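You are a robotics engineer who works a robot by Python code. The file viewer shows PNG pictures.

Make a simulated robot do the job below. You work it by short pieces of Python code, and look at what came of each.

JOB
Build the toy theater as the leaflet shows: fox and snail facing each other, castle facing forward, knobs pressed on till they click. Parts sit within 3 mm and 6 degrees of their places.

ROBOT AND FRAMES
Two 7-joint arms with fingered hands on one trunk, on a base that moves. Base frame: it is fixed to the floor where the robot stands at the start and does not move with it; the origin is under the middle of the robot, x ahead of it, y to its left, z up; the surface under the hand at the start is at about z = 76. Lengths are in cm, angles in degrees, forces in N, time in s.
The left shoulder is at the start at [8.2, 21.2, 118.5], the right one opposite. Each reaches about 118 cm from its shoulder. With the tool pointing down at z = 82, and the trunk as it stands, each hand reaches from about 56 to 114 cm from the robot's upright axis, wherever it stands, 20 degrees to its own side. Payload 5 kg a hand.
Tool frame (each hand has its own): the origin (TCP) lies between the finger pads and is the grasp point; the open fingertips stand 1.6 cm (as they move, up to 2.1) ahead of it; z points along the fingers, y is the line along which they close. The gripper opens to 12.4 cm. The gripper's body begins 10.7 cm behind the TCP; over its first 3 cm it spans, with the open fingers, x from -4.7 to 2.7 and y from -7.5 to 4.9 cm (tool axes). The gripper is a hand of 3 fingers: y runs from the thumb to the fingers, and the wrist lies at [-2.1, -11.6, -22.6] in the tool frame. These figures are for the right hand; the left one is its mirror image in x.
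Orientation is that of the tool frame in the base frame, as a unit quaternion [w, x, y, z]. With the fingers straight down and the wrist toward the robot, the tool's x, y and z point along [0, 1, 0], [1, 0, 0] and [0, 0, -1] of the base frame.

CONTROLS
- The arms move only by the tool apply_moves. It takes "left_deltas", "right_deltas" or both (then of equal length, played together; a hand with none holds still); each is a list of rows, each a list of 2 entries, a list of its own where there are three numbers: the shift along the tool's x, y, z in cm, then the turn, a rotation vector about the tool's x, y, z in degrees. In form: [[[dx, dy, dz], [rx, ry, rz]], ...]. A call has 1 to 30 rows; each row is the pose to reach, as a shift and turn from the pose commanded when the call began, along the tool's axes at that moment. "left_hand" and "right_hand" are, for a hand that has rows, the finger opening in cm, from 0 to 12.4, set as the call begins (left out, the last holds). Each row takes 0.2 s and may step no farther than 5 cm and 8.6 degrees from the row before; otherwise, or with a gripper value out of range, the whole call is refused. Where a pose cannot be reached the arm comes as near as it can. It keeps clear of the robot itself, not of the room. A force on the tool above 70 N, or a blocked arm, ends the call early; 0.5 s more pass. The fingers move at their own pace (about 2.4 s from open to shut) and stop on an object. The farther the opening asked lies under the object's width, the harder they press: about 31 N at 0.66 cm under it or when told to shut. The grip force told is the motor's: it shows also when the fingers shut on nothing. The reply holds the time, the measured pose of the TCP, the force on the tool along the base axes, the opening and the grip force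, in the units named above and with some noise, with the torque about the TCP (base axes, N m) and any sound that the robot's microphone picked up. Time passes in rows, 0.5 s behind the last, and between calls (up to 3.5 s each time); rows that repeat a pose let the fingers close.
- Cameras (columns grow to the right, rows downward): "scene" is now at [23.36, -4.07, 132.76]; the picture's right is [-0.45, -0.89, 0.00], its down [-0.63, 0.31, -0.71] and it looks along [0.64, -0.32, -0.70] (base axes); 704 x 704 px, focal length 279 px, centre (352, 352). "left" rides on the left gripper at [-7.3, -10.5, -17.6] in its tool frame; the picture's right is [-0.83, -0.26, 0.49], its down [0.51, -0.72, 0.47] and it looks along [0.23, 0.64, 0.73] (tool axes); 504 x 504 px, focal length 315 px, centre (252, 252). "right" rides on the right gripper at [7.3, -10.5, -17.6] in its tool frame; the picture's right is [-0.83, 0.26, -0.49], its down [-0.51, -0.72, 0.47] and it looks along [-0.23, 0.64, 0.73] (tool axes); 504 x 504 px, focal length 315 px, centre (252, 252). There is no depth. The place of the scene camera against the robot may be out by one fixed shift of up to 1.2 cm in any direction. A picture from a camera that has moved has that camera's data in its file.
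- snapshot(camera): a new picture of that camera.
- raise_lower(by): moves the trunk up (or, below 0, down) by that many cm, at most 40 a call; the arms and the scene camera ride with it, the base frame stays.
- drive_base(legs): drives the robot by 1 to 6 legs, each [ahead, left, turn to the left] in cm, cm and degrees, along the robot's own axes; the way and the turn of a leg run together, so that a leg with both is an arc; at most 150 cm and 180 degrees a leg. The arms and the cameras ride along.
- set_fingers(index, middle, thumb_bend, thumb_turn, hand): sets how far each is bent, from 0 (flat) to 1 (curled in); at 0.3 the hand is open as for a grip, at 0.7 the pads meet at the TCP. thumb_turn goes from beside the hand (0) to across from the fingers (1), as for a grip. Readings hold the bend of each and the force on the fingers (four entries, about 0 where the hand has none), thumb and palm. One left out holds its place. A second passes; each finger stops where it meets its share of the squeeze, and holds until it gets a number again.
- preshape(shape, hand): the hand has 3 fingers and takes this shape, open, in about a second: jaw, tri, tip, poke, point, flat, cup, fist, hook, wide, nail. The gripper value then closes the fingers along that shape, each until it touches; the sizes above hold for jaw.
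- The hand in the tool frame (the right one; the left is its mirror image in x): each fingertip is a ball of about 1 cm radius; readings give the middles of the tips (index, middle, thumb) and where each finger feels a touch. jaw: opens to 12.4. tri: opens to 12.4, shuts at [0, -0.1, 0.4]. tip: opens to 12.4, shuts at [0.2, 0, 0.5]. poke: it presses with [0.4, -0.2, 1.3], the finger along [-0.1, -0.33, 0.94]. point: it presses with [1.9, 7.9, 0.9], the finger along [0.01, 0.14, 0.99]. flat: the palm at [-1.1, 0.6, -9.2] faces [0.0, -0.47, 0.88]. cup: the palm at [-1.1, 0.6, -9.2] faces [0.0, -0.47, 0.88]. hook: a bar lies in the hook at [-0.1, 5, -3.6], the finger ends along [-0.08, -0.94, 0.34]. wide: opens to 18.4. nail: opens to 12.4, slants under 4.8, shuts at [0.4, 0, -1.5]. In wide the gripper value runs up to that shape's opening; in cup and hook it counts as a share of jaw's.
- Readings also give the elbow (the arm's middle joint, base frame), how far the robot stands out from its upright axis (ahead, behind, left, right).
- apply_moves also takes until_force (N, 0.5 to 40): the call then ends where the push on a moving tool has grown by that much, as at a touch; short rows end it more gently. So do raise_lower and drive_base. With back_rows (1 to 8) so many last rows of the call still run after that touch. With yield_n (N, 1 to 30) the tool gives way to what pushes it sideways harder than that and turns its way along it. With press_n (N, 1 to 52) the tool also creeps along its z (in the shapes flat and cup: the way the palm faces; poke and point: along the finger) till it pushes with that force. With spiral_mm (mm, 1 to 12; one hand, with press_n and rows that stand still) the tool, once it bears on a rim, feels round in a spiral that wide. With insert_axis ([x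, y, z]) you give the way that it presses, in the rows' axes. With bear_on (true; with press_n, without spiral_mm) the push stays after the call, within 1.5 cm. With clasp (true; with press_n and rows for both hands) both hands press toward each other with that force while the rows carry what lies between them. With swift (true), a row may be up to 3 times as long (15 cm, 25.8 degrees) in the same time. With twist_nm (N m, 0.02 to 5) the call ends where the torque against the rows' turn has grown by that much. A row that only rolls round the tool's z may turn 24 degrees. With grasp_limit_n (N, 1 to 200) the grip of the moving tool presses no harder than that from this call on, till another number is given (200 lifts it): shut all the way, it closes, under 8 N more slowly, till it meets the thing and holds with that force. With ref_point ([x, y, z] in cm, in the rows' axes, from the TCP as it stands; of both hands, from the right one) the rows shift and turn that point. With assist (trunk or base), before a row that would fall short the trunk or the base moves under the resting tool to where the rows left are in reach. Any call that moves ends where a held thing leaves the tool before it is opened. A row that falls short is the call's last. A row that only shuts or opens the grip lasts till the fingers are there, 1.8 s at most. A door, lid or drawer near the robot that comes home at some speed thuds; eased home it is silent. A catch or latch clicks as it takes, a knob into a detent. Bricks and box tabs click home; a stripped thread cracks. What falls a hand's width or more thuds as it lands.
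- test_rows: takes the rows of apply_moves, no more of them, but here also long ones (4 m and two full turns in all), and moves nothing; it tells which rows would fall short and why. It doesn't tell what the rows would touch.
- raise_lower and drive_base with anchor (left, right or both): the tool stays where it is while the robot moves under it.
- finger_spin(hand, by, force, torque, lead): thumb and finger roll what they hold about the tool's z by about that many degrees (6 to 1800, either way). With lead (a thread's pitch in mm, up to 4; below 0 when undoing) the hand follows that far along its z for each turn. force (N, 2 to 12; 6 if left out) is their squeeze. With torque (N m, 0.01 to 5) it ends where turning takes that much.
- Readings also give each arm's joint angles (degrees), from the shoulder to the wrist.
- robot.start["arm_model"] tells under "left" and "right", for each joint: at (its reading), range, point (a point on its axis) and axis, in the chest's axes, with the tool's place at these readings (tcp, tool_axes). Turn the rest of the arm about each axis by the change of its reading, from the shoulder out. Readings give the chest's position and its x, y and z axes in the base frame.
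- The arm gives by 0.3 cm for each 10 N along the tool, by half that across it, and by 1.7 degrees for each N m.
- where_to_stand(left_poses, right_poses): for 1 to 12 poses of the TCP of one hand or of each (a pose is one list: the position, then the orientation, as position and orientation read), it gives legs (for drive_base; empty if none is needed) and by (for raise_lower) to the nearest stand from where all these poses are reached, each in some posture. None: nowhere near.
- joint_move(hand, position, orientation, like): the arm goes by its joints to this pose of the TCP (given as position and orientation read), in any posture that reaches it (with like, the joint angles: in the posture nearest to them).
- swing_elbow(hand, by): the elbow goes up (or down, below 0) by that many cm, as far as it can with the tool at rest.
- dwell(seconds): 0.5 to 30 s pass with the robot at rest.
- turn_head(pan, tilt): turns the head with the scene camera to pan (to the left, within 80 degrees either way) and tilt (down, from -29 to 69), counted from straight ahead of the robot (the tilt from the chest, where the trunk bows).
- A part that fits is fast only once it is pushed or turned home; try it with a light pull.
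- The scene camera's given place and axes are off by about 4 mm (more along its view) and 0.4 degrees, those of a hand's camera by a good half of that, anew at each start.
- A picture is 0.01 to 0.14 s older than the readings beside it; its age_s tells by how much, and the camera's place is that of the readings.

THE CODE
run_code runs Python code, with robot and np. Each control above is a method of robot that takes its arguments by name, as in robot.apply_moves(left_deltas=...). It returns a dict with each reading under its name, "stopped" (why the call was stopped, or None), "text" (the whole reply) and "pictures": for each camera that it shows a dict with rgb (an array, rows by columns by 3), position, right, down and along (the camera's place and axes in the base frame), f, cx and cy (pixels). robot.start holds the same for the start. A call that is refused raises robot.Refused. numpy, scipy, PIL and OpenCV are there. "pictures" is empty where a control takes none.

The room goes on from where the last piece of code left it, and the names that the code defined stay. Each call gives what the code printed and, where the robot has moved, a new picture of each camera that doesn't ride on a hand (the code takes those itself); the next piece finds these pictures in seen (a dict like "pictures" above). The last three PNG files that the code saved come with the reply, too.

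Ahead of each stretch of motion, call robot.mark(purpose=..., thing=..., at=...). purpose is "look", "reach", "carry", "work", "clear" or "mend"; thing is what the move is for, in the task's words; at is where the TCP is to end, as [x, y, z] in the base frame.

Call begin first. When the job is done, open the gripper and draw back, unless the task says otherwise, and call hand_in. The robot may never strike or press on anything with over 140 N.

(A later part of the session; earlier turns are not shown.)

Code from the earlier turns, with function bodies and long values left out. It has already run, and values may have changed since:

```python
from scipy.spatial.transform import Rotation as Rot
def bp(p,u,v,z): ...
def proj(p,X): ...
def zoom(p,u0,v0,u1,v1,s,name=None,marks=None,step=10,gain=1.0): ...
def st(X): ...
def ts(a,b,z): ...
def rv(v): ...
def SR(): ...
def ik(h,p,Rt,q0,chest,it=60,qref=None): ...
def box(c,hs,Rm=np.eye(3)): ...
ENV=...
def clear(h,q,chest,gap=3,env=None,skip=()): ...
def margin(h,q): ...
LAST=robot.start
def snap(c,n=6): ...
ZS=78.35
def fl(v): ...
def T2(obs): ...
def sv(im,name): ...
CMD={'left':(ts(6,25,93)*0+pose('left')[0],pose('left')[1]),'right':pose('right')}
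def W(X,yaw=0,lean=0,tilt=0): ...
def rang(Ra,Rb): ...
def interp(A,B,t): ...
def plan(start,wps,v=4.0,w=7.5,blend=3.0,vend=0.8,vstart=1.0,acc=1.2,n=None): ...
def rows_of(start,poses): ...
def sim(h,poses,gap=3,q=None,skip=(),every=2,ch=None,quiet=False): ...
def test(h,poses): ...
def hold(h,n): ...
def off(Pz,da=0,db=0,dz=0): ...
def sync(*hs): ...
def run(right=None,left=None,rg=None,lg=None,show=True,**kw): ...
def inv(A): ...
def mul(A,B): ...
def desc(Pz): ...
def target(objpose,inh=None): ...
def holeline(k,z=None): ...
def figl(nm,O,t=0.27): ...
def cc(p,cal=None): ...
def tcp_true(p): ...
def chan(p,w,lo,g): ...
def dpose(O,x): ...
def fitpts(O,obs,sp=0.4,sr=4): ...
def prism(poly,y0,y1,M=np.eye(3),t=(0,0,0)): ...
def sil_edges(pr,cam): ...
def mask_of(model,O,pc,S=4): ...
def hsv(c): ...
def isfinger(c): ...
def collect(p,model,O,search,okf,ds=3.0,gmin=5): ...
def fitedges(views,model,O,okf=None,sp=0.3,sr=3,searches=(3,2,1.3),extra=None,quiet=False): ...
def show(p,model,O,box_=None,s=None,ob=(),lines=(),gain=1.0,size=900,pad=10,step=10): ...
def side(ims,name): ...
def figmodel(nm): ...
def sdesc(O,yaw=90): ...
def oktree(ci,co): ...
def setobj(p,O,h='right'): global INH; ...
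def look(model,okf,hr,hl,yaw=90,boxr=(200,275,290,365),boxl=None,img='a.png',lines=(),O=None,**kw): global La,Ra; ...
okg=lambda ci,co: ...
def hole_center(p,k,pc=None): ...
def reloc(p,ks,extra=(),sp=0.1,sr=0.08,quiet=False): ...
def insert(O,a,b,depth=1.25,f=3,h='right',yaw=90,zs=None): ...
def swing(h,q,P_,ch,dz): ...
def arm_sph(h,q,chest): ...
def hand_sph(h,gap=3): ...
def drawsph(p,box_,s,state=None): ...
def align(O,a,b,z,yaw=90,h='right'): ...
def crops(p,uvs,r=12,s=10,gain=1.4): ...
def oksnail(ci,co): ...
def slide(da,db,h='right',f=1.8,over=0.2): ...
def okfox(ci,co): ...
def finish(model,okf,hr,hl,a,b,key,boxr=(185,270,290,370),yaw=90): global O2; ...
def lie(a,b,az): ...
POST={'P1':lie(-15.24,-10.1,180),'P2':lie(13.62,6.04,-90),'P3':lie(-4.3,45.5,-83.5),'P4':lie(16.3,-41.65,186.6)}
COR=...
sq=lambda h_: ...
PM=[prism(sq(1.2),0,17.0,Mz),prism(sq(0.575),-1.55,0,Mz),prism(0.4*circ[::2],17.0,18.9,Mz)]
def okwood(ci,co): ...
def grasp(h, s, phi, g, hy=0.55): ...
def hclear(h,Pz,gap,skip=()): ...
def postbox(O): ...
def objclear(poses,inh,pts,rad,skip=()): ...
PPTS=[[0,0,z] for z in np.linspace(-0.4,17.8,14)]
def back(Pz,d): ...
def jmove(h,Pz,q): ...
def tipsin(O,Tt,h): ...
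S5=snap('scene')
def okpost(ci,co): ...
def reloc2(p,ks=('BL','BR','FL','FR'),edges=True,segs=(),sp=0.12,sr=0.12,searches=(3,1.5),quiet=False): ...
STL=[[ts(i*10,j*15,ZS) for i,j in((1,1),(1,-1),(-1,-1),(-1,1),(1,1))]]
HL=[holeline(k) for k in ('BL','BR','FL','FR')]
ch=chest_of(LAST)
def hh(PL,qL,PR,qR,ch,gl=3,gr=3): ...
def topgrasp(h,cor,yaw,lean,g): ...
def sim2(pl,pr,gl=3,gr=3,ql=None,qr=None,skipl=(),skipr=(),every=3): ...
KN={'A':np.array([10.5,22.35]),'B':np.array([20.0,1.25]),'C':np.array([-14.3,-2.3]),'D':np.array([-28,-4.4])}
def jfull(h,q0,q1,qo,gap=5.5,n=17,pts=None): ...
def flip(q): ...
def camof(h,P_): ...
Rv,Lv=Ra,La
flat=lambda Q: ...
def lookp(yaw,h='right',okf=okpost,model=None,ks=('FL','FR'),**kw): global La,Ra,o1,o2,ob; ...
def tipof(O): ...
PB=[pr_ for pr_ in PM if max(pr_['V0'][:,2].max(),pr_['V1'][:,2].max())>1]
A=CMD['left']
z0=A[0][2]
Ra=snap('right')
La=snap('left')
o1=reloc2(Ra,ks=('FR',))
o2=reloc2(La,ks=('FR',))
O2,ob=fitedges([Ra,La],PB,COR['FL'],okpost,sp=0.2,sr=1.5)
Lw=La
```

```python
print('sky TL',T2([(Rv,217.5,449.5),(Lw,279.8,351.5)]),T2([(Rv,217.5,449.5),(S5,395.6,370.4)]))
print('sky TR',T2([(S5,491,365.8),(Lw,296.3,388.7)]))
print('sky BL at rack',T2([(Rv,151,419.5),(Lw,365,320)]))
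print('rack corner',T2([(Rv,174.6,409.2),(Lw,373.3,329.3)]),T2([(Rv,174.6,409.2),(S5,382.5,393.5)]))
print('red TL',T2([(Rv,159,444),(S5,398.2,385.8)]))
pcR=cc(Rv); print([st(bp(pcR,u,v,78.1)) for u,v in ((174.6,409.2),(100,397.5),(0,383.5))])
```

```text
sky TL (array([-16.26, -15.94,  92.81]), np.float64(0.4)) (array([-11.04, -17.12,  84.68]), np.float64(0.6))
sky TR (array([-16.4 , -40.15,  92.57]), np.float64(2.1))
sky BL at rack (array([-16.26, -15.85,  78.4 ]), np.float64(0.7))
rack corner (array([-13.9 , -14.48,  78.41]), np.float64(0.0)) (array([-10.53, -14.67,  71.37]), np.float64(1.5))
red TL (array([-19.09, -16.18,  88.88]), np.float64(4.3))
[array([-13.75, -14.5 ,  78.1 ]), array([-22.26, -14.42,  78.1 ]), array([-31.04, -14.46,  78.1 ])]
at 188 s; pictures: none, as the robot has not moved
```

```python
ENV['pFL']=postbox(COR['FL'])
ENV['prack']=box([-24.0,-28.5,77.1],[10.1,14.05,1.3])
ENV['sky']=box([-16.26,-28.4,84.9],[0.25,12.5,7.95]); ENV['red']=box([-21.3,-28.4,84.9],[0.4,12.5,7.95]); ENV['pur2']=box([-26.4,-28.4,84.9],[0.5,7.6,7.95]); ENV['pur1']=box([-31.4,-28.4,84.9],[0.5,7.6,7.95])
sync('left','right')
for g,phi in ((15,20),(15.4,20),(15.4,16),(15.4,22)):
    G1=grasp('right',-1,phi,g,0.65); pk1=mul(POST['P1'],G1); fin1=mul(COR['FR'],G1)
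    H=hand_sph('right',3.1); X=st(H[:,:3]@pk1[1].T+pk1[0]); print(g,phi,'knob',round((np.linalg.norm(X-np.r_[KN['D'],77.75],axis=1)-H[:,3]-1.12).min(),2),hclear('right',pk1,3.1,skip=('table','P1','kD')),'fin',hclear('right',fin1,2.4),hclear('right',fin1,4))
G1=grasp('right',-1,20,15.3,0.65); pk1=mul(POST['P1'],G1); fin1=mul(COR['FR'],G1)
pr=plan(CMD['right'],[off(pk1,dz=13),pk1],blend=[6]); qR=sim('right',pr,gap=3.1,every=3,skip=('table','P1','kD'))
def postpose(tip,az,el):
    # pin direction azimuth az (stage), elevation el; rolled as if pitched up from lying
    R_=SR()@rv([0,0,az-180])@rv([0,el,0])@SR().T@POST['P1'][1]; return R_
for nm,wp in dict(
  a=[((-29,-9.5,85),180,12),((-22,-6,95),150,55),((-15,-8,100),40,80)],
  b=[((-29,-9.5,85),180,12),((-22,-6,95),210,55),((-15,-8,100),320,80)]).items():
    wps=[(ts(*X),postpose(None,az,el)@G1[1]) for X,az,el in wp]
    for direc in (1,):
        pr2=plan(pk1,wps+[off(fin1,dz=5),fin1],blend=[2,4,4,3])
        print(nm); q=sim('right',pr2,gap=2.4,q=qR,every=3,skip=('table','P1','kD')); print(objclear(pr2[1:],inv(G1),PPTS,1.7,skip=('stage','P1','table')))
```

```text
15 20 knob 0.37 (0.5, 'prack') fin (0.7, 'sky') (0.7, 'sky')
15.4 20 knob 0.6 (0.5, 'prack') fin (1.1, 'sky') (1.1, 'sky')
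15.4 16 knob 0.52 (0.5, 'prack') fin (0.6, 'sky') (0.6, 'sky')
15.4 22 knob 0.65 (0.5, 'prack') fin (1.4, 'sky') (1.4, 'sky')
    0 [-20.21  -7.43  98.25] [ 120.   44. -126.  126.   66.  -35.   10.] 0.0 [(6.8, 'leaflet'), (25.0, 'red')]
    3 [-28.09  -9.26  92.65] [ 109.   54. -128.  135.   41.  -31.   11.] 0.0 [(6.6, 'red'), (17.6, 'pur1')]
    6 [-31.07  -9.94  83.1 ] [  93.   56. -125.  131.   22.  -27.   13.] 0.0 [(3.7, 'prack'), (9.1, 'pur1')]
    9 [-31.07  -9.94  77.96] [  86.   54. -123.  126.   16.  -25.   14.] 0.0 [(0.5, 'prack'), (4.5, 'pur1')]
sim right 10 rows hand (0.5, 'prack', 9) arm (4.5, 'pur1', 9) err 0.0 margin 8 q [  86.   54. -123.  126.   16.  -25.   14.]
a
    0 [-30.62  -9.85  79.47] [  91.   53. -126.  126.   23.  -24.   13.] 0.0 [(1.4, 'prack'), (5.4, 'pur1')]
    3 [-27.73  -8.87  86.81] [ 118.   41. -146.  123.   71.   -7.   -1.] 0.01 [(5.2, 'red'), (12.2, 'pur1')]
    6 [-24.74  -7.37  91.08] [ 109.   49. -127.  115.  121.  -24.  -32.] 0.01 [(4.7, 'red'), (12.7, 'sky')]
    9 [-21.9   -6.12  95.  ] [ 105.   50. -120.  110.  137.  -29.  -27.] 0.0 [(6.5, 'red'), (13.0, 'sky')]
    12 [-20.43  -6.45  96.12] [ 107.   56. -126.  117.  137.   -9.  -16.] 0.0 [(6.7, 'red'), (12.0, 'red')]
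    15 [-19.04  -6.85  97.11] [ 114.   55. -138.  124.  143.   17.   -9.] 0.0 [(7.2, 'red'), (10.9, 'pur2')]
    18 [-17.65  -7.24  98.11] [ 111.   54. -139.  131.  154.   42.   -7.] 0.0 [(7.0, 'sky'), (10.1, 'pur1')]
    21 [-16.26  -7.64  99.1 ] [ 104.   50. -133.  135.  163.   68.   -2.] 0.0 [(6.6, 'sky'), (10.8, 'pur1')]
    24 [-14.62  -8.38  99.92] [ 40.  45. -62. 134. 159.  82. -35.] 0.0 [(6.3, 'sky'), (9.7, 'pur1')]
    27 [-11.55 -11.14  99.69] [ 39.  35. -60. 127. 146.  99. -29.] 0.0 [(5.9, 'sky'), (5.8, 'pur1')]
    30 [ -9.19 -13.29  97.47] [ 38.  27. -59. 117. 138. 108. -22.] 0.0 [(3.8, 'sky'), (1.9, 'pur1')]
    32 [ -9.18 -13.3   94.48] [ 37.  27. -60. 114. 137. 106. -19.] 0.0 [(1.0, 'sky'), (1.2, 'pur1')]
sim right 33 rows hand (1.0, 'sky', 32) arm (1.2, 'pur1', 32) err 0.38 margin 1 q [ 37.  27. -60. 114. 137. 106. -19.]
(2.0, 'sky', 13)
b
    0 [-30.62  -9.85  79.47] [  91.   53. -126.  126.   23.  -24.   13.] 0.0 [(1.4, 'prack'), (5.4, 'pur1')]
    3 [-27.73  -8.87  86.81] [ 116.   41. -141.  120.  103.  -16.  -40.] 0.0 [(5.0, 'red'), (11.8, 'red')]
    6 [-24.74  -7.37  91.08] [ 108.   37. -124.  104.  131.  -50.  -62.] 0.01 [(5.0, 'red'), (14.3, 'sky')]
    9 [-21.9   -6.12  95.  ] [ 106.   25. -121.   87.  143.  -78.  -69.] 0.0 [(3.8, 'leaflet'), (12.2, 'pBR')]
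    12 [-20.43  -6.45  96.12] [ 107.   16. -123.   81.  137.  -92.  -77.] 0.0 [(3.0, 'leaflet'), (13.6, 'leaflet')]
    15 [-19.04  -6.85  97.11] [ 109.    8. -126.   81.  129. -101.  -86.] 0.0 [(1.8, 'leaflet'), (10.7, 'leaflet')]
    18 [-17.65  -7.24  98.11] [ 111.    2. -129.   85.  118. -106.  -95.] 0.0 [(0.2, 'leaflet'), (6.6, 'leaflet')]
    21 [-16.26  -7.64  99.1 ] [ 113.   -2. -133.   92.  107. -108. -104.] 0.0 [(0.5, 'leaflet'), (3.7, 'leaflet')]
    24 [-14.62  -8.38  99.92] [ 117.   -4. -138.  102.   92. -107. -111.] 0.0 [(2.3, 'leaflet'), (3.3, 'leaflet')]
    27 [-11.55 -11.14  99.69] [ 120.   -3. -146.  113.   71. -102. -111.] 0.0 [(5.1, 'sky'), (6.0, 'leaflet')]
    30 [ -9.19 -13.29  97.47] [ 113.    9. -146.  117.   41. -109. -119.] 0.0 [(3.8, 'sky'), (7.9, 'leaflet')]
    32 [ -9.18 -13.3   94.48] [ 109.    9. -146.  114.   38. -109. -119.] 0.0 [(1.0, 'sky'), (6.6, 'leaflet')]
sim right 33 rows hand (-0.0, 'leaflet', 19) arm (3.0, 'leaflet', 23) err 0.01 margin 1 q [ 109.    9. -146.  114.   38. -109. -119.]
(0.0, 'kC', 5)
at 188 s; pictures: none, as the robot has not moved
```

```python
zp0=pk1[1]@G1[1].T@[0,0,1]; ax=zp0+np.array([0,0,1.]); ax/=np.linalg.norm(ax)
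def Rmid(f,sg): return Rot.from_rotvec(ax*np.pi*f*sg).as_matrix()@pk1[1]
for sg in (1,-1): print(sg,SR().T@Rmid(0.5,sg)@G1[1].T@[0,0,1],rang(Rmid(1,sg),fin1[1]))
def evalpath(h,ps,q,gap,skip,inh,i0=2,i1=-3):
    mh=99;ma=99;mj=99;j6=-99;em=0
    for i,P_ in enumerate(ps):
        q,e=ik(h,*P_,q,ch); c=clear(h,q,ch,gap,skip=skip); em=max(em,e); mj=min(mj,margin(h,q)); j6=max(j6,q[5]); ma=min(ma,c[1][0])
        if i0<=i<len(ps)+i1: mh=min(mh,c[0][0])
    return mh,ma,round(mj),round(j6),round(em,2),objclear(ps[i0:i1],inh,PPTS,1.7,skip=('stage','P1','table')),np.round(q)
sg=1 if (SR().T@Rmid(0.5,1)@G1[1].T@[0,0,1])[1]>0 else -1
for w1,w2,w3 in ((((-28,-7,88),0.12),((-22,-3,96),0.45),((-14,-8,101),0.8)),
                 (((-28,-6,88),0.1),((-23,-2,95),0.4),((-15,-6,101),0.75)),
                 (((-27,-7,89),0.1),((-21,-3,97),0.45),((-13,-9,101),0.85)),
                 (((-28,-8,90),0.08),((-22,-5,100),0.45),((-13,-9,102),0.85))):
    wps=[off(pk1,dz=3)]+[(ts(*X),Rmid(f,sg)) for X,f in (w1,w2,w3)]
    pr2=plan(pk1,wps+[off(fin1,dz=5),fin1],blend=[1.5,4,5,4,2])
    print(len(pr2),evalpath('right',pr2,qR,2.4,('table','P1'),inv(G1)))
```

```text
1 [-0.5  -0.71  0.5 ] 0.12206296544514213
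-1 [-0.5   0.71  0.5 ] 0.12206296544511346
29 (4.1, 5.9, 10, -26, np.float64(0.0), (1.8, 'sky', 13), array([ 17.,   9., -35., 115., -60., -84., 143.]))
29 (4.6, 5.9, 10, -26, np.float64(0.0), (2.3, 'sky', 13), array([ 18.,  10., -35., 115., -60., -85., 144.]))
29 (5.0, 5.9, 9, -26, np.float64(0.0), (2.2, 'sky', 14), array([ 18.,  10., -35., 115., -60., -85., 144.]))
29 (5.6, 5.7, 6, -26, np.float64(0.0), (1.0, 'sky', 12), array([ 21.,  15., -40., 115., -56., -90., 147.]))
at 188 s; pictures: none, as the robot has not moved
```

```python
A=CMD['left']; V2=W((6,29,100),-72,0,-8); c=camof('left',V2)
for nm,X in dict(FR=(-8.2,-13.2,ZS),FRtop=(-8.2,-13.2,ZS+17),BLtop=(8.2,13.2,ZS+17),BRtop=(8.2,-13.2,ZS+17),hi=(8.2,0,ZS+33)).items(): print(nm,proj(c,ts(*X)).round(),end=' ')
print()
bk=off(back(A,5.5),da=0.3)
pl=hold('left',3)+plan(A,[bk,(ts(-2,27,100),interp(A,V2,0.35)[1]),V2],blend=[2.5,6],vstart=0.5)
hv1=off(pk1,dz=3.3)
pr=plan(CMD['right'],[off(pk1,dz=13),hv1],blend=[6],vend=0.4,v=3)
qL,qR=sim2(pl,pr,4.2,3.2,skipr=('table','P1'),every=2); test('left',pl); test('right',pr)
```

```text
FR [403. 137.] FRtop [376.  40.] BLtop [265. 210.] BRtop [274.  99.] hi [196.  24.] 
0 L [-9. 14. 93.] [  93.   40. -115.   67.  -11.   90.  -24.] (0.4, 'pFL') R [-20.  -7.  98.] [ 120.   45. -126.  126.   66.  -35.   10.] (6.8, 'leaflet') hh 15.7
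2 L [-9. 14. 93.] [  93.   40. -115.   67.  -11.   90.  -24.] (0.4, 'pFL') R [-25.  -9.  95.] [ 114.   50. -127.  132.   51.  -33.   12.] (5.2, 'red') hh 18.4
4 L [-9. 17. 94.] [  94.   42. -116.   66.  -12.   93.  -25.] (1.9, 'pFL') R [-29. -10.  91.] [ 106.   56. -128.  136.   36.  -30.   11.] (6.9, 'pur1') hh 24.8
6 L [-7. 21. 96.] [  96.   45. -117.   65.   -8.   92.  -15.] (3.6, 'leaflet') R [-31. -10.  86.] [  97.   57. -126.  133.   25.  -28.   12.] (5.6, 'pur1') hh 31.7
8 L [-4. 24. 98.] [  99.   48. -119.   66.   -4.   87.   -2.] (5.0, 'leaflet') R [-31. -10.  82.] [  92.   56. -125.  130.   21.  -26.   13.] (2.7, 'prack') hh 35.9
10 L [ -2.  27. 100.] [ 103.   50. -121.   67.   -1.   81.   11.] (7.5, 'leaflet') R [-31. -10.  81.] [  90.   55. -124.  129.   20.  -26.   13.] (2.1, 'kD') hh 39.3
12 L [ -0.  27. 100.] [ 106.   51. -124.   70.    0.   73.   24.] (9.1, 'leaflet') R [-31. -10.  81.] [  90.   55. -124.  129.   20.  -26.   13.] (2.1, 'kD') hh 40.9
14 L [  1.  28. 100.] [ 110.   51. -127.   72.    1.   64.   37.] (8.5, 'leaflet') R [-31. -10.  81.] [  90.   55. -124.  129.   20.  -26.   13.] (2.1, 'kD') hh 42.3
16 L [  3.  28. 100.] [ 114.   49. -132.   74.    1.   55.   51.] (9.8, 'leaflet') R [-31. -10.  81.] [  90.   55. -124.  129.   20.  -26.   13.] (2.1, 'kD') hh 43.9
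18 L [  4.  29. 100.] [ 119.   46. -138.   74.    0.   49.   66.] (10.3, 'pBL') R [-31. -10.  81.] [  90.   55. -124.  129.   20.  -26.   13.] (2.1, 'kD') hh 45.8
20 L [  5.  29. 100.] [ 122.   42. -144.   73.    0.   46.   77.] (9.8, 'pBL') R [-31. -10.  81.] [  90.   55. -124.  129.   20.  -26.   13.] (2.1, 'kD') hh 47.3
22 L [  6.  29. 100.] [ 123.   40. -146.   72.    0.   44.   83.] (9.8, 'pBL') R [-31. -10.  81.] [  90.   55. -124.  129.   20.  -26.   13.] (2.1, 'kD') hh 48.1
rows 23 min hh 15.7 L (0.4, 'pFL') R (2.1, 'kD') err 0.01
test: every row is in reach
test: every row is in reach
at 188 s; pictures: scene
```

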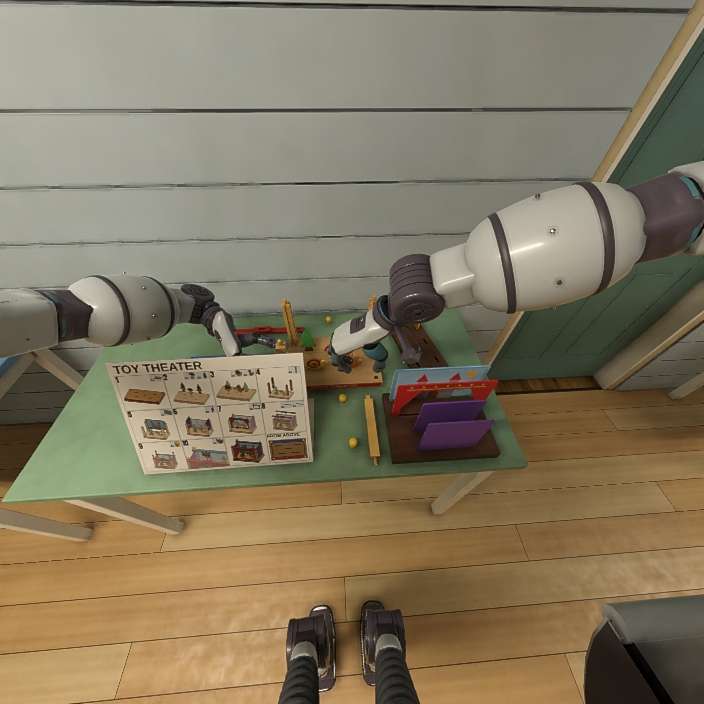

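```python
robot.mark(purpose='reach',thing='post',at=fl(pk1[0]))
r=run(right=pr,left=pl,rg=3.2,lg=4.4)
La=snap('left');Ra=snap('right');o2=reloc2(La,ks=('FR',));o1=reloc2(Ra,ks=('FR',))
for k,yw in (('FL',0),('BL',-90),('BR',180)):
    O2,ob=fitedges([La],PB,COR[k],okpost,sp=0.1,sr=1.5,quiet=True); print(k,sdesc(O2,yw),len(ob))
side([show(La,PB,COR['FL'],(150,0,504,354),3,o2,lines=HL+STL,step=50)],'a.png')
side([show(Ra,PM,POST['P1'],(0,0,504,504),2,o1,lines=HL+STL,step=50)],'b.png')
```

```text
right at [-31.14  -9.99  81.2 ] err [-0.07 -0.05 -0.06] rot [-0.18  0.04 -0.26]
left at [ 6.16 28.98 99.95] err [ 0.16 -0.02 -0.05] rot [ 0.06  0.42 -0.21]
t 192.9 stopped: None
  right F [-0.4  0.3 -0.4] T [-0.02 -0.02  0.04] gap 3.06 grip 0.0 [0.0, 0.0, 0.0, 0.1, 0.0, 0.0] tips [[0.85, 2.5, 0.51], [-1.58, 2.52, 0.47], [-0.06, -2.73, 0.37]] touch None
     q [90.0, 55.6, -123.7, 129.4, 19.9, -26.7, 13.1] [(1.7, 'P1'), (7.4, 'pur1')]
  left F [-0.14 -0.25 -1.1 ] T [ 0.01 -0.02  0.01] gap 4.48 grip 0.0 [0.0, 0.1, 0.0, 0.0, 0.0, 0.0] tips [[-0.74, 3.1, 0.56], [1.58, 3.19, 0.5], [0.03, -3.34, 0.31]] touch None
     q [113.6, 47.0, -125.4, 71.6, -23.4, 47.3, 97.6] [(9.8, 'pBL'), (18.4, 'wall')]
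reloc2 left n 64 holes 8 [0.03 0.09 0.  ] [ 0.06 -0.03 -0.03] rms 0.08
reloc2 right n 16 holes 4 [ 0.05 -0.03  0.05] [ 0.02 -0.01 -0.04] rms 0.13
FL (array([-8.26, 13.14, 78.75]), array([-1.1 ,  0.31, -1.13])) 82
BL (array([ 8.33, 12.98, 78.76]), array([-1.42, -0.71,  1.03])) 71
BR (array([  8.18, -13.18,  78.6 ]), array([-0.49, -0.23,  0.86])) 62
at 193 s; pictures: scene, a.png, b.png
```

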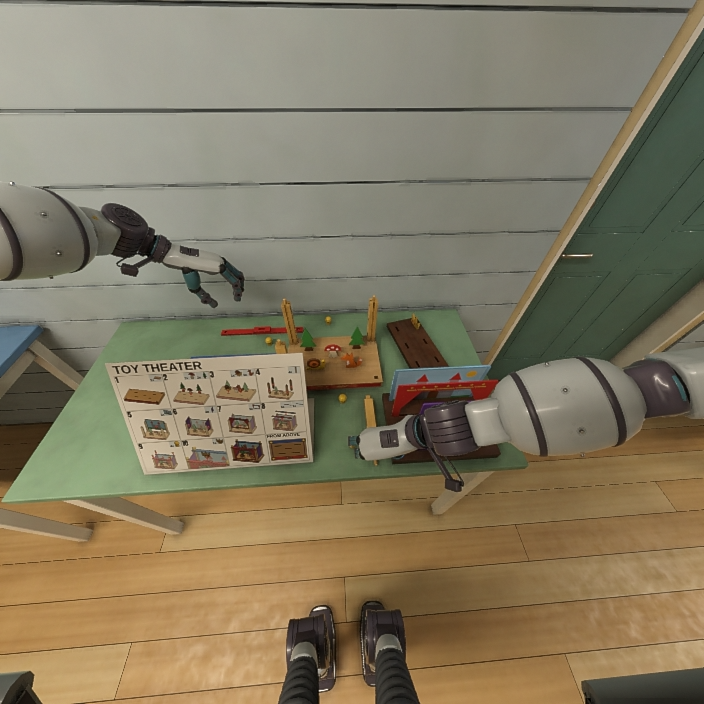

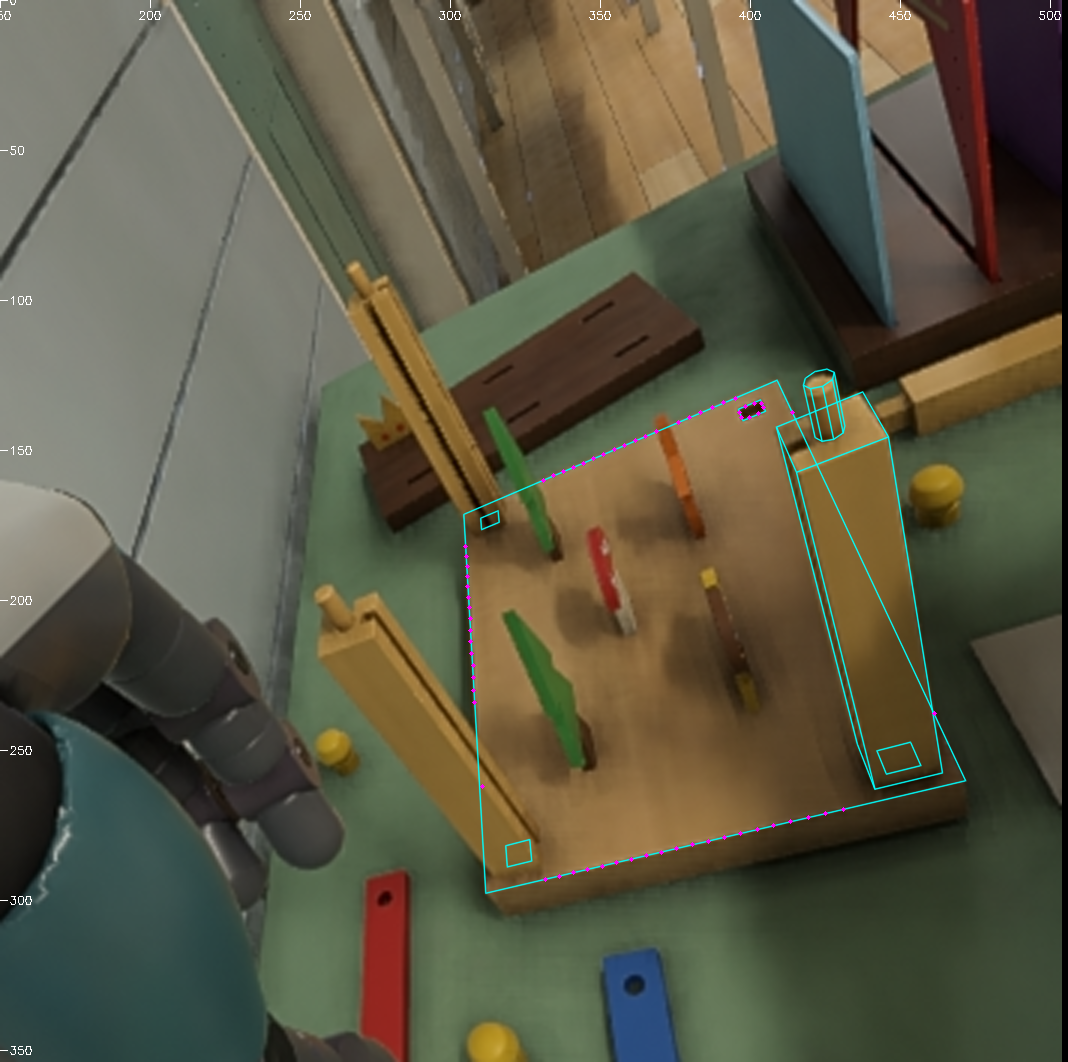

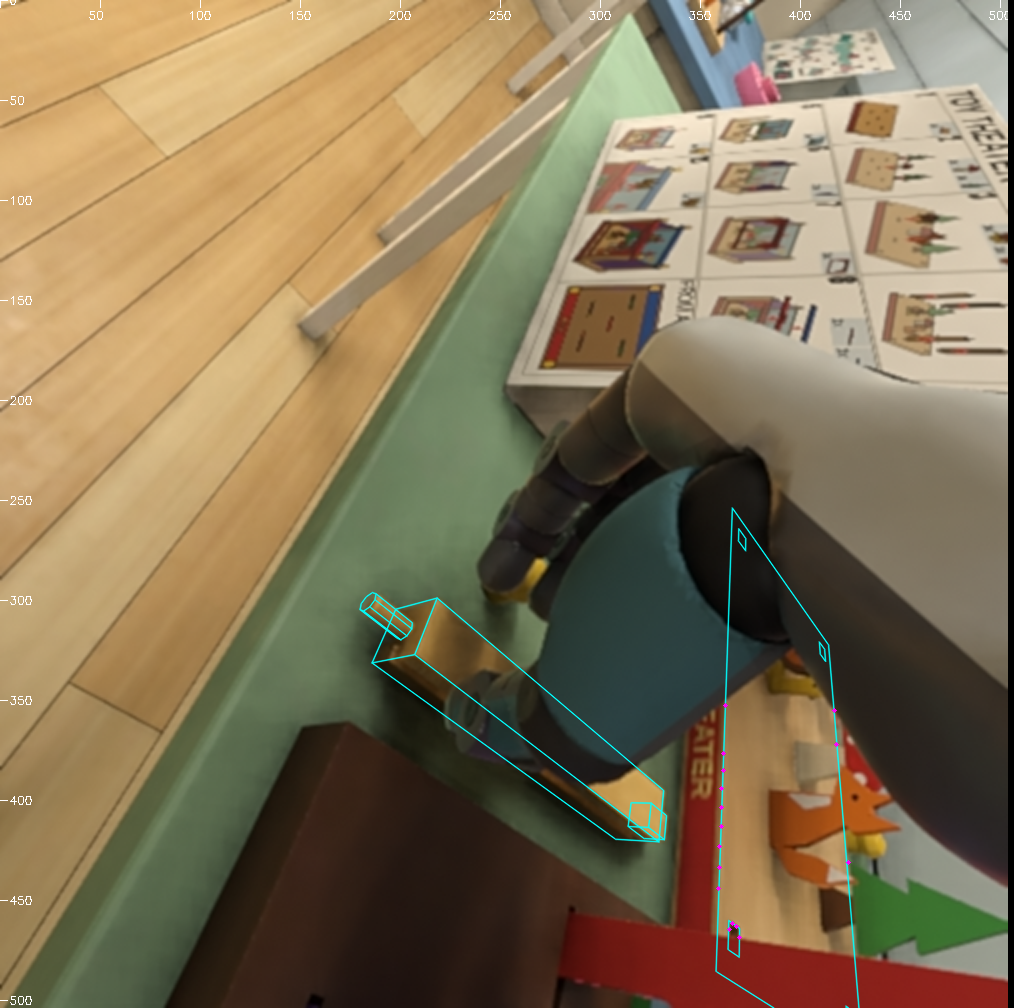

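```python
Lx,Rx=La,Ra
O1,ob=fitedges([Ra],PM,POST['P1'],okwood,sp=0.2,sr=1,extra=flat); print(desc(O1),desc(POST['P1']))
pk1=off(mul(O1,G1),dz=0.02); CMD['right']=tcp_true(Ra)
r=run(right=plan(CMD['right'],[off(pk1,dz=2),pk1],v=0.8,blend=0.5,vend=0.2,vstart=0.6),until_force=3)
Ra=snap('right');reloc2(Ra,ks=('FR',))
O1,ob=fitedges([Ra],PM,O1,okwood,sp=0.3,sr=1.5,extra=flat); print(desc(O1)); tp=tipsin(O1,tcp_true(Ra),'right'); print(tp)
side([show(Ra,PM,O1,(160,230,380,440),4,ob,gain=1.4)],'a.png')
```

```text
fit n [41] rms px 0.3 moved [ 0.02 -0.02 -0.11  0.05 -0.13 -0.01] sd [0.03 0.02 0.03 0.1  0.11 0.11]
(array([-15.16, -10.03,  76.96]), array([ 69.32, -69.32, -69.27])) (array([-15.26, -10.01,  76.98]), array([ 69.34, -69.19, -69.19]))
right at [-30.84  -9.71  77.98] err [0.12 0.22 0.03] rot [0.35 0.03 0.26]
t 195.1 stopped: stopped in row 5 (right hand): the force on the tool changed by as much as was asked; the commanded pose now lies on the row's line, as far along as the tool got
  * stopped in row 5 (right hand) the force on the tool changed by as much as was asked; the commanded pose now lies on the row's line, as far along as the tool got
  right F [ 0.07 -0.6   1.4 ] T [ 0.03  0.02 -0.02] gap 3.03 grip 0.0 [1.0, 0.1, 0.0, 0.0, 0.1, 0.0] tips [[0.9, 2.48, 0.55], [-1.58, 2.52, 0.47], [-0.06, -2.73, 0.37]] touch [[1.48, 2.69, 1.63], None, None]
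     q [85.3, 54.4, -121.9, 125.7, 16.9, -24.8, 13.5] [(-0.2, 'kD'), (4.4, 'pur1')]
reloc2 right n 21 holes 4 [ 0.01  0.02 -0.02] [-0.01  0.06  0.01] rms 0.12
fit n [38] rms px 0.24 moved [-0.01  0.   -0.07 -0.07 -0.08  0.01] sd [0.02 0.02 0.04 0.11 0.09 0.11]
(array([-15.09, -10.03,  76.96]), array([ 69.22, -69.33, -69.35]))
[[-2.8   0.16 16.43]
 [-2.84  1.09 14.13]
 [ 2.41  0.63 15.56]]
at 195 s; pictures: scene, a.png
```

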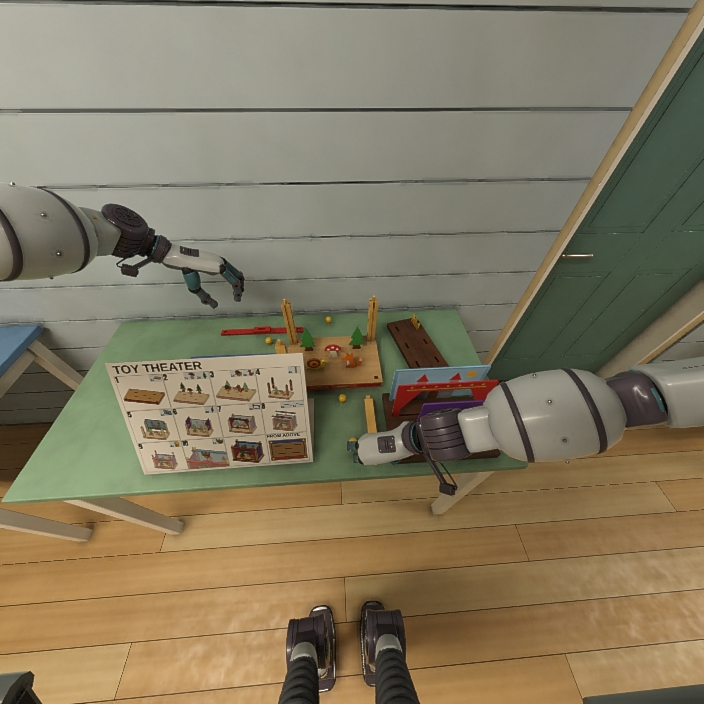

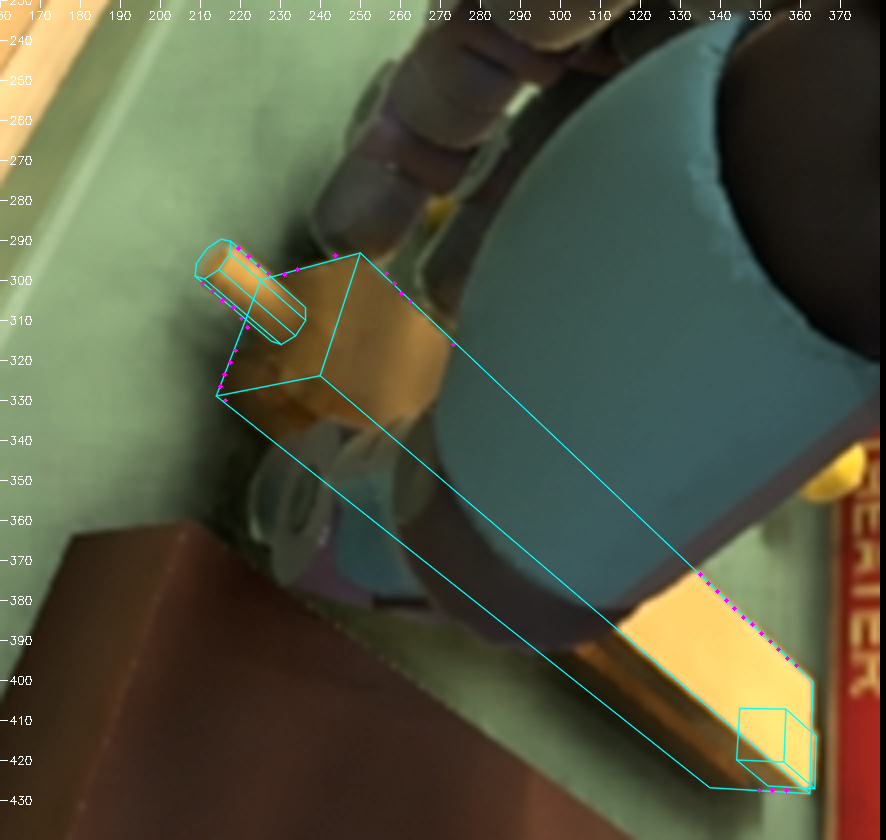

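```python
sync('right')
r=run(right=[off(CMD['right'],dz=0.03)]*4,rg=0,grasp_limit_n=17)
Ra=snap('right');reloc2(Ra,ks=('FR',)); La=snap('left'); reloc2(La,ks=('FR',))
O1,ob=fitedges([Ra,La],PM,O1,okwood,sp=0.3,sr=1.5,searches=(4,2,1.3)); print(desc(O1)); tp=tipsin(O1,tcp_true(Ra),'right'); print(tp)
side([show(Ra,PM,O1,(160,230,380,440),4,ob,gain=1.4)],'a.png')
```

```text
right at [-30.92  -9.76  78.03] err [-0.09 -0.05  0.02] rot [-0.1  -0.02  0.2 ]
t 196.6 stopped: None
  right F [-0.08 -0.08  0.02] T [0.02 0.04 0.01] gap 1.77 grip 16.9 [10.5, 6.3, 0.0, 0.0, 16.8, 0.1] tips [[0.88, 1.89, 0.45], [-1.55, 1.84, 0.52], [0.12, -2.0, 0.38]] touch [[0.9, 1.25, 0.48], [-1.45, 1.08, 0.49], [-0.01, -1.23, 0.46]]
     q [85.3, 54.5, -121.9, 125.9, 16.8, -24.9, 13.4] [(-0.7, 'P1'), (4.5, 'pur1')]
reloc2 right n 20 holes 4 [ 0.01 -0.05 -0.04] [ 0.01  0.06 -0.04] rms 0.13
reloc2 left n 62 holes 8 [ 0.09 -0.04  0.03] [-0.01 -0.09  0.02] rms 0.09
fit n [36, 19] rms px 0.29 moved [ 0.29 -0.03 -0.01 -0.34 -1.81  0.03] sd [0.01 0.02 0.04 0.22 0.15 1.34]
(array([-15.08, -10.32,  76.94]), array([ 68.08, -70.42, -70.81]))
[[-1.85  0.22 16.6 ]
 [-1.89  1.   14.29]
 [ 2.01  0.53 15.75]]
at 197 s; pictures: scene, a.png
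```

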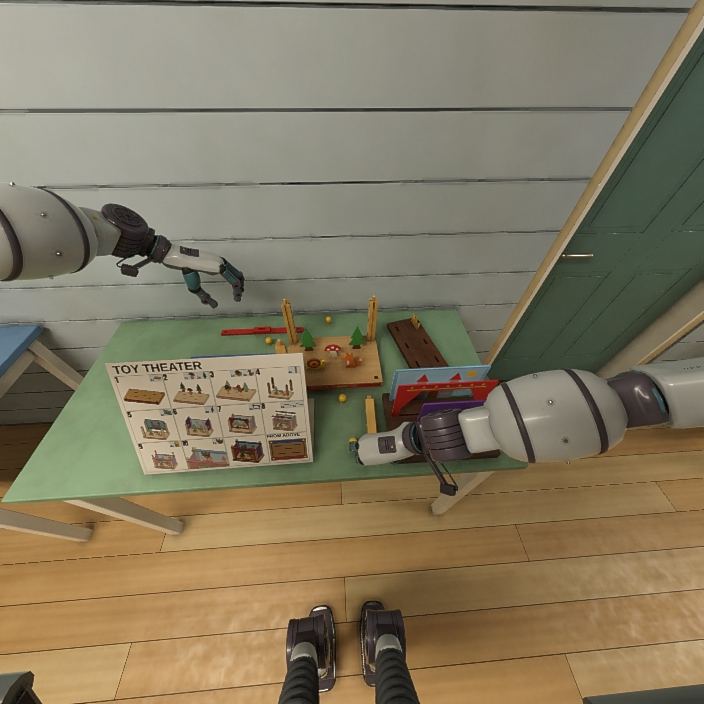

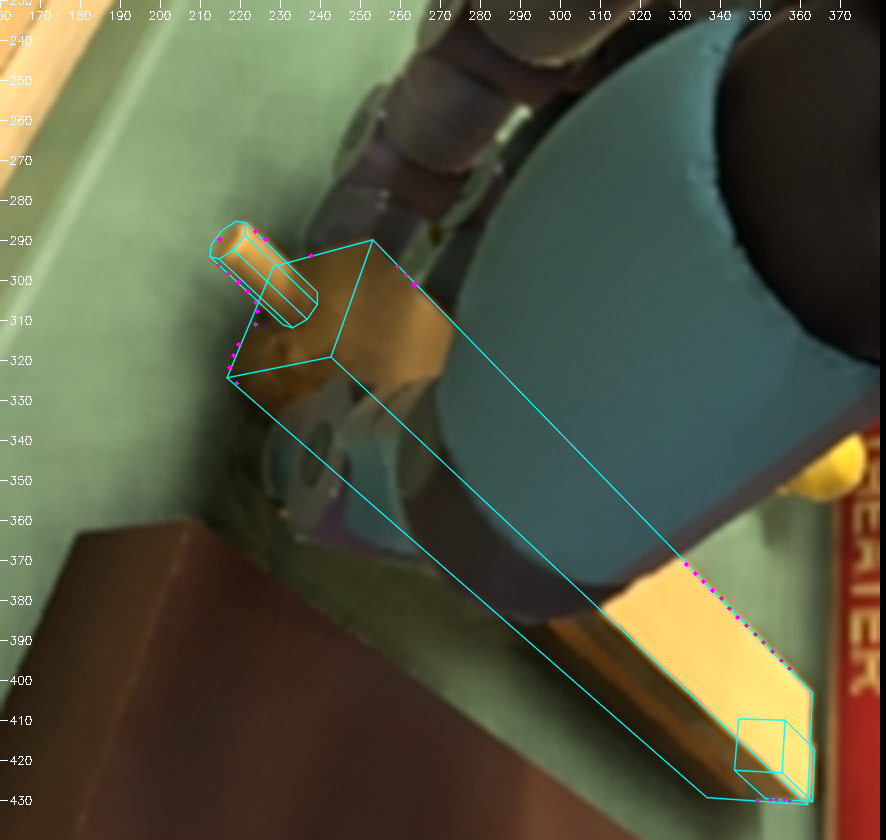

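```python
INH=mul(inv(tcp_true(Ra)),O1); sync('right','left'); ENV.pop('P1',None)
A=CMD['right']; fin1=target(COR['FR'])
rvv=Rot.from_matrix(fin1[1]@A[1].T).as_rotvec()
if (SR().T@Rot.from_rotvec(rvv*0.5).as_matrix()@A[1]@INH[1][:,2])[1]<0: rvv=rvv-rvv/np.linalg.norm(rvv)*2*np.pi
Rm_=lambda f: Rot.from_rotvec(rvv*f).as_matrix()@A[1]
wps=[off(A,dz=3)]+[(ts(*X),Rm_(f)) for X,f in (((-28,-5.5,88),0.1),((-23,-1.5,95),0.4),((-15,-5.5,101),0.75))]
hv1=off(fin1,dz=5)
pr2=plan(A,wps+[hv1],blend=[1.5,4,5,4],vend=0.5,w=7)
print(len(pr2),np.degrees(np.linalg.norm(rvv)),evalpath('right',pr2,np.array(LAST['right_joint angles']),2.4,('table',),INH,i1=-1))
q=sim('right',pr2,gap=2.4,every=3,skip=('table',))
print(robot.test_rows(right_deltas=rows_of(CMD['right'],pr2))['text'])
```

```text
30 178.72999739240635 (4.4, 5.8, 10, -25, np.float64(0.01), (2.3, 'sky', 14), array([ 19.,   8., -34., 118., -61., -87., 136.]))
    0 [-30.92  -9.76  79.57] [  88.   55. -123.  127.   19.  -25.   13.] 0.0 [(1.0, 'kD'), (5.8, 'pur1')]
    3 [-28.37  -6.1   87.03] [  81.   59. -109.  132.   13.  -28.   27.] 0.0 [(6.8, 'kD'), (9.6, 'pur1')]
    6 [-26.26  -4.11  90.43] [ 61.  61. -89. 134.  -6. -30.  49.] 0.0 [(5.6, 'leaflet'), (9.5, 'pur1')]
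    9 [-24.35  -2.58  93.11] [ 44.  57. -73. 134. -25. -36.  71.] 0.0 [(5.0, 'leaflet'), (9.5, 'pur1')]
    12 [-22.23  -1.92  95.57] [ 32.  51. -63. 134. -39. -45.  87.] 0.0 [(5.2, 'leaflet'), (10.5, 'pur1')]
    15 [-19.61  -3.19  97.54] [ 24.  44. -56. 133. -49. -54. 100.] 0.0 [(7.2, 'leaflet'), (11.1, 'pur1')]
    18 [-16.99  -4.5   99.51] [ 20.  34. -51. 131. -55. -64. 110.] 0.0 [(8.0, 'leaflet'), (10.7, 'pur1')]
    21 [-14.35  -6.36 100.82] [ 19.  25. -46. 127. -59. -73. 118.] 0.0 [(9.1, 'leaflet'), (9.8, 'pur1')]
    24 [-11.67  -9.87 100.16] [ 18.  16. -40. 123. -61. -80. 128.] 0.0 [(7.3, 'sky'), (8.9, 'pur1')]
    27 [ -9.68 -12.48  99.67] [ 19.  10. -36. 119. -61. -85. 134.] 0.0 [(6.3, 'sky'), (8.4, 'pur1')]
    29 [ -9.14 -13.18  99.53] [ 19.   8. -34. 118. -61. -87. 136.] 0.01 [(6.0, 'sky'), (8.3, 'leaflet')]
sim right 30 rows hand (1.0, 'kD', 0) arm (5.8, 'pur1', 0) err 0.01 margin 10 q [ 19.   8. -34. 118. -61. -87. 136.]
every row is in reach
right fingertips at the last pose, as now bent (base frame): [[73.9, -42.7, 100.3], [73.0, -42.4, 98.0], [74.6, -38.8, 99.4]]
at 197 s; pictures: scene
```

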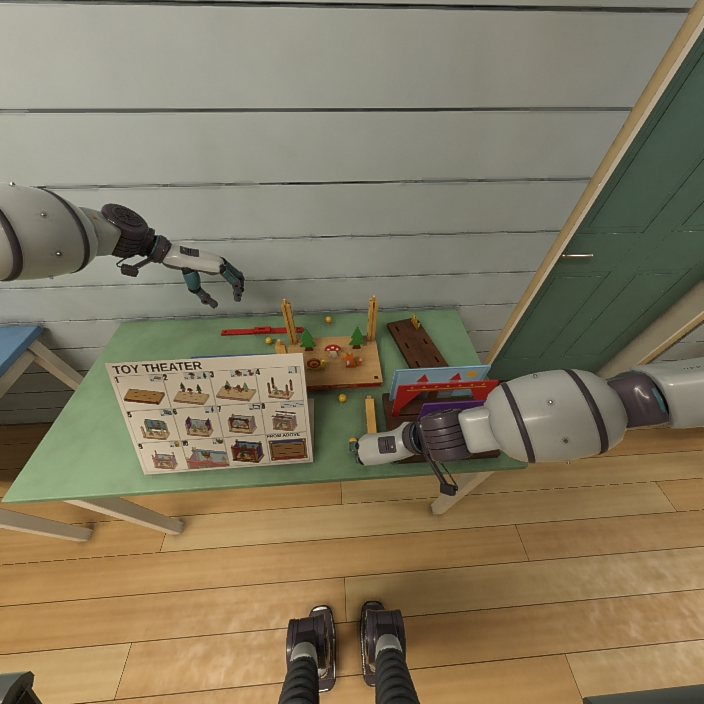

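```python
robot.mark(purpose='carry',thing='post',at=fl(fin1[0]))
r=run(right=pr2)
O2=lookp(90,'right',ks=('FR',),sp=0.3,sr=3,searches=(5,3,1.5)); print(tipsin(O2,tcp_true(Ra),'right'))
side([show(Ra,PM,O2,(0,0,504,504),2,ob+o1,lines=HL+STL,step=50)],'a.png')
side([show(La,PM,O2,(330,0,470,160),6,ob+o2,lines=HL+STL)],'b.png')
```

```text
right at [ -8.91 -13.11  99.66] err [0.23 0.07 0.13] rot [-0.07 -0.15 -0.07]
t 203.1 stopped: None
  right F [-0.36 -0.21 -1.7 ] T [ 0.01 -0.01 -0.03] gap 1.78 grip 16.4 [10.2, 6.2, 0.1, 0.0, 16.3, 0.0] tips [[0.88, 1.89, 0.45], [-1.55, 1.84, 0.52], [0.12, -2.0, 0.38]] touch [[0.93, 1.17, 0.5], [-1.52, 1.07, 0.51], [-0.01, -1.18, 0.36]]
     q [21.8, 11.2, -37.2, 118.4, -59.0, -90.7, 138.0] [(6.0, 'sky'), (7.1, 'pur1')]
reloc2 right n 25 holes 8 [-0.24 -0.07 -0.07] [-0.02  0.15 -0.04] rms 0.07
reloc2 left n 63 holes 8 [ 0.09 -0.04  0.02] [-0.   -0.09  0.03] rms 0.08
expected (array([ -8.25, -13.24,  83.71]), array([-0.09,  0.  , -0.11]))
fit n [70, 69] rms px 0.28 moved [ 0.04 -0.09  0.15 -0.41 -0.03 -0.62] sd [0.01 0.01 0.02 0.07 0.07 0.37]
measured (array([ -8.16, -13.2 ,  83.86]), array([-0.06, -0.41, -0.72])) tip [ -8.15 -13.2   82.31]
[[-1.88  0.17 16.44]
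 [-1.93  0.97 14.15]
 [ 1.97  0.53 15.6 ]]
at 203 s; pictures: scene, a.png, b.png
```

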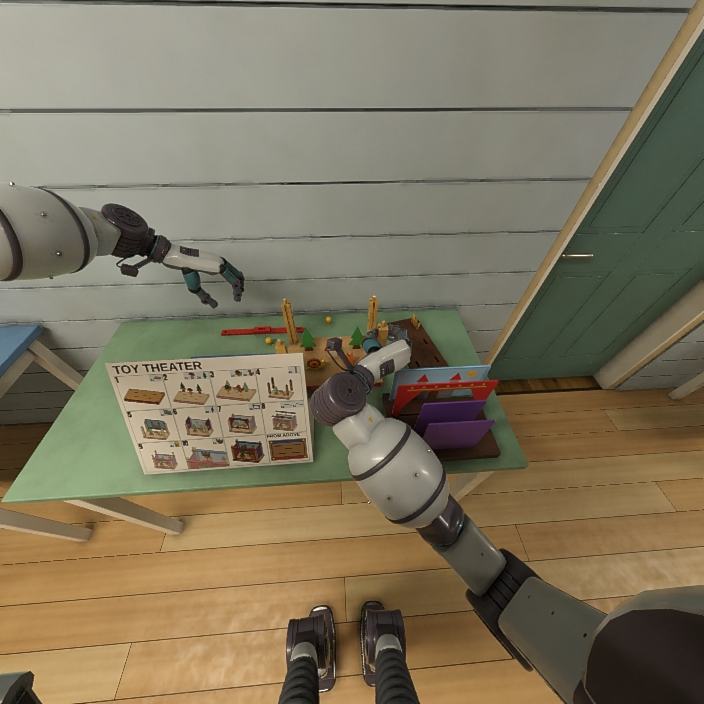

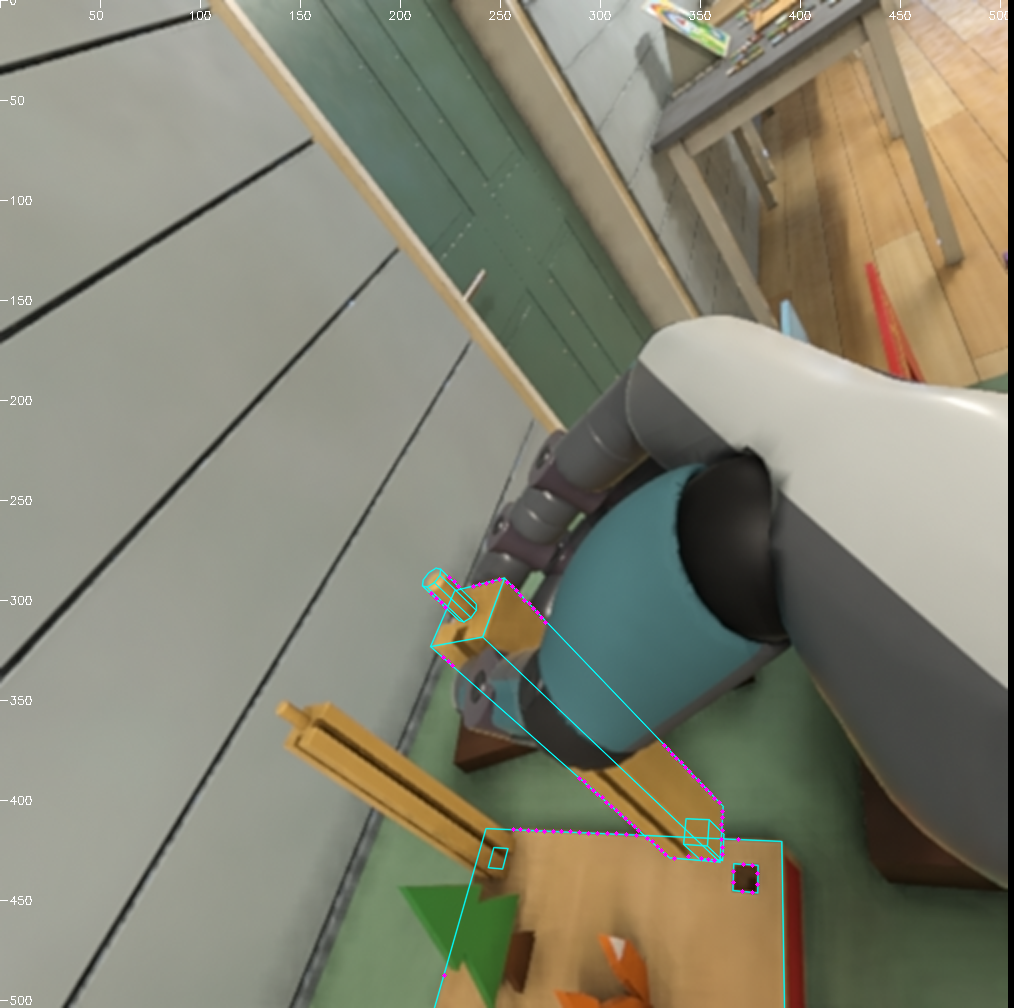

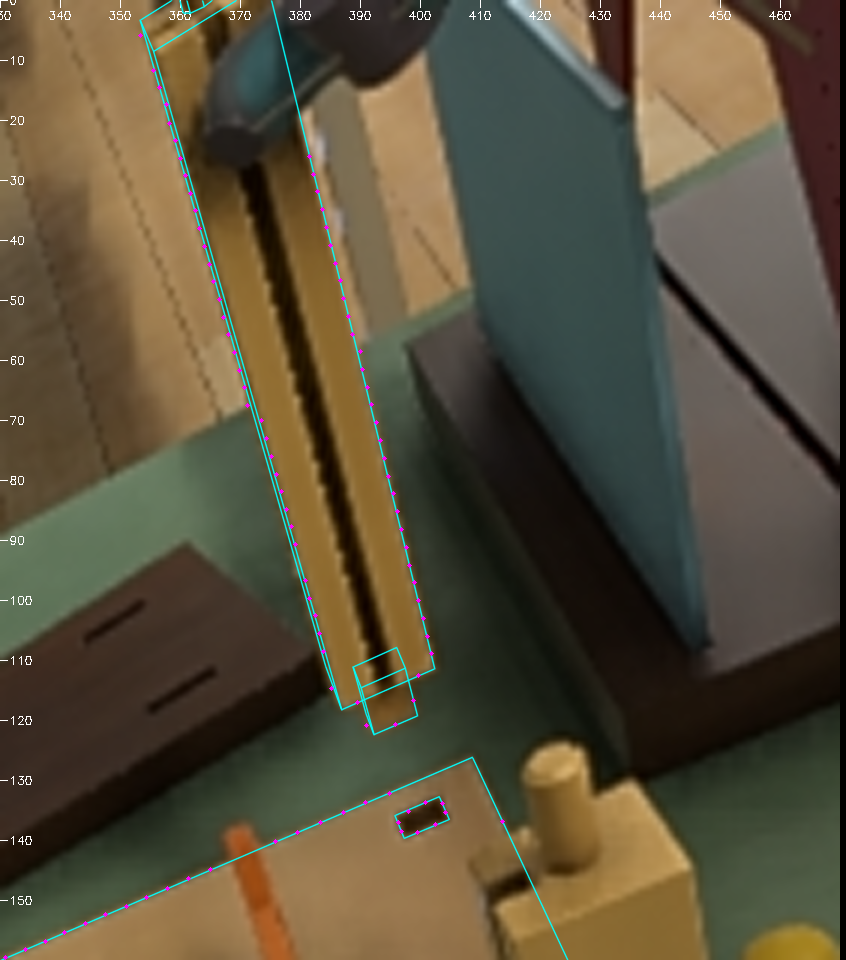

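```python
setobj(Ra,O2); 
sim('right',[target(COR['FR'])],gap=2.4,quiet=True)
r=run(right=plan(CMD['right'],[target(off(COR['FR'],dz=1.55+0.3))],v=1,w=3,vend=0.15,vstart=0.6))
O2=lookp(90,'right',ks=('FR',),sp=0.15,sr=1); t=tipof(O2); da,db=-8.2-t[0],-13.2-t[1]; print(da,db)
side([show(Ra,PM,O2,(320,380,400,460),8,ob+o1,lines=HL+STL),show(La,PM,O2,(370,100,430,160),10,ob+o2,lines=HL+STL)],'b.png')
```

```text
sim right 1 rows hand (1.2, 'sky', 0) arm (6.6, 'leaflet', 0) err 0.0 margin 28 q [ 20.  12. -38. 114. -59. -87. 144.]
right at [ -8.9  -13.12  96.26] err [0.22 0.11 0.03] rot [-0.11  0.02 -0.3 ]
t 204.3 stopped: None
  right F [-0.89 -0.16 -1.2 ] T [ 0.04  0.01 -0.02] gap 1.78 grip 17.4 [9.8, 6.7, 0.0, 0.1, 16.5, 0.0] tips [[0.88, 1.89, 0.45], [-1.65, 1.88, 0.53], [0.02, -1.98, 0.26]] touch [[0.93, 1.2, 0.45], [-1.62, 1.28, 0.56], [0.08, -1.19, 0.35]]
     q [20.6, 11.9, -37.6, 115.5, -59.0, -88.8, 141.4] [(3.0, 'sky'), (6.6, 'pur1')]
reloc2 right n 25 holes 4 [-0.15 -0.01 -0.06] [0.01 0.1  0.02] rms 0.09
reloc2 left n 58 holes 5 [ 0.1  -0.05  0.02] [-0.01 -0.09  0.03] rms 0.09
expected (array([ -8.19, -13.13,  80.47]), array([-0.1 ,  0.12, -0.28]))
fit n [73, 68] rms px 0.3 moved [-0.3  -0.05 -0.04 -0.2   1.07 -0.09] sd [0.01 0.01 0.02 0.07 0.06 0.38]
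measured (array([ -8.14, -13.43,  80.43]), array([-1.17, -0.07, -0.36])) tip [ -8.14 -13.46  78.88]
-0.06369731600624284 0.26176488013195787
at 204 s; pictures: scene, b.png
```

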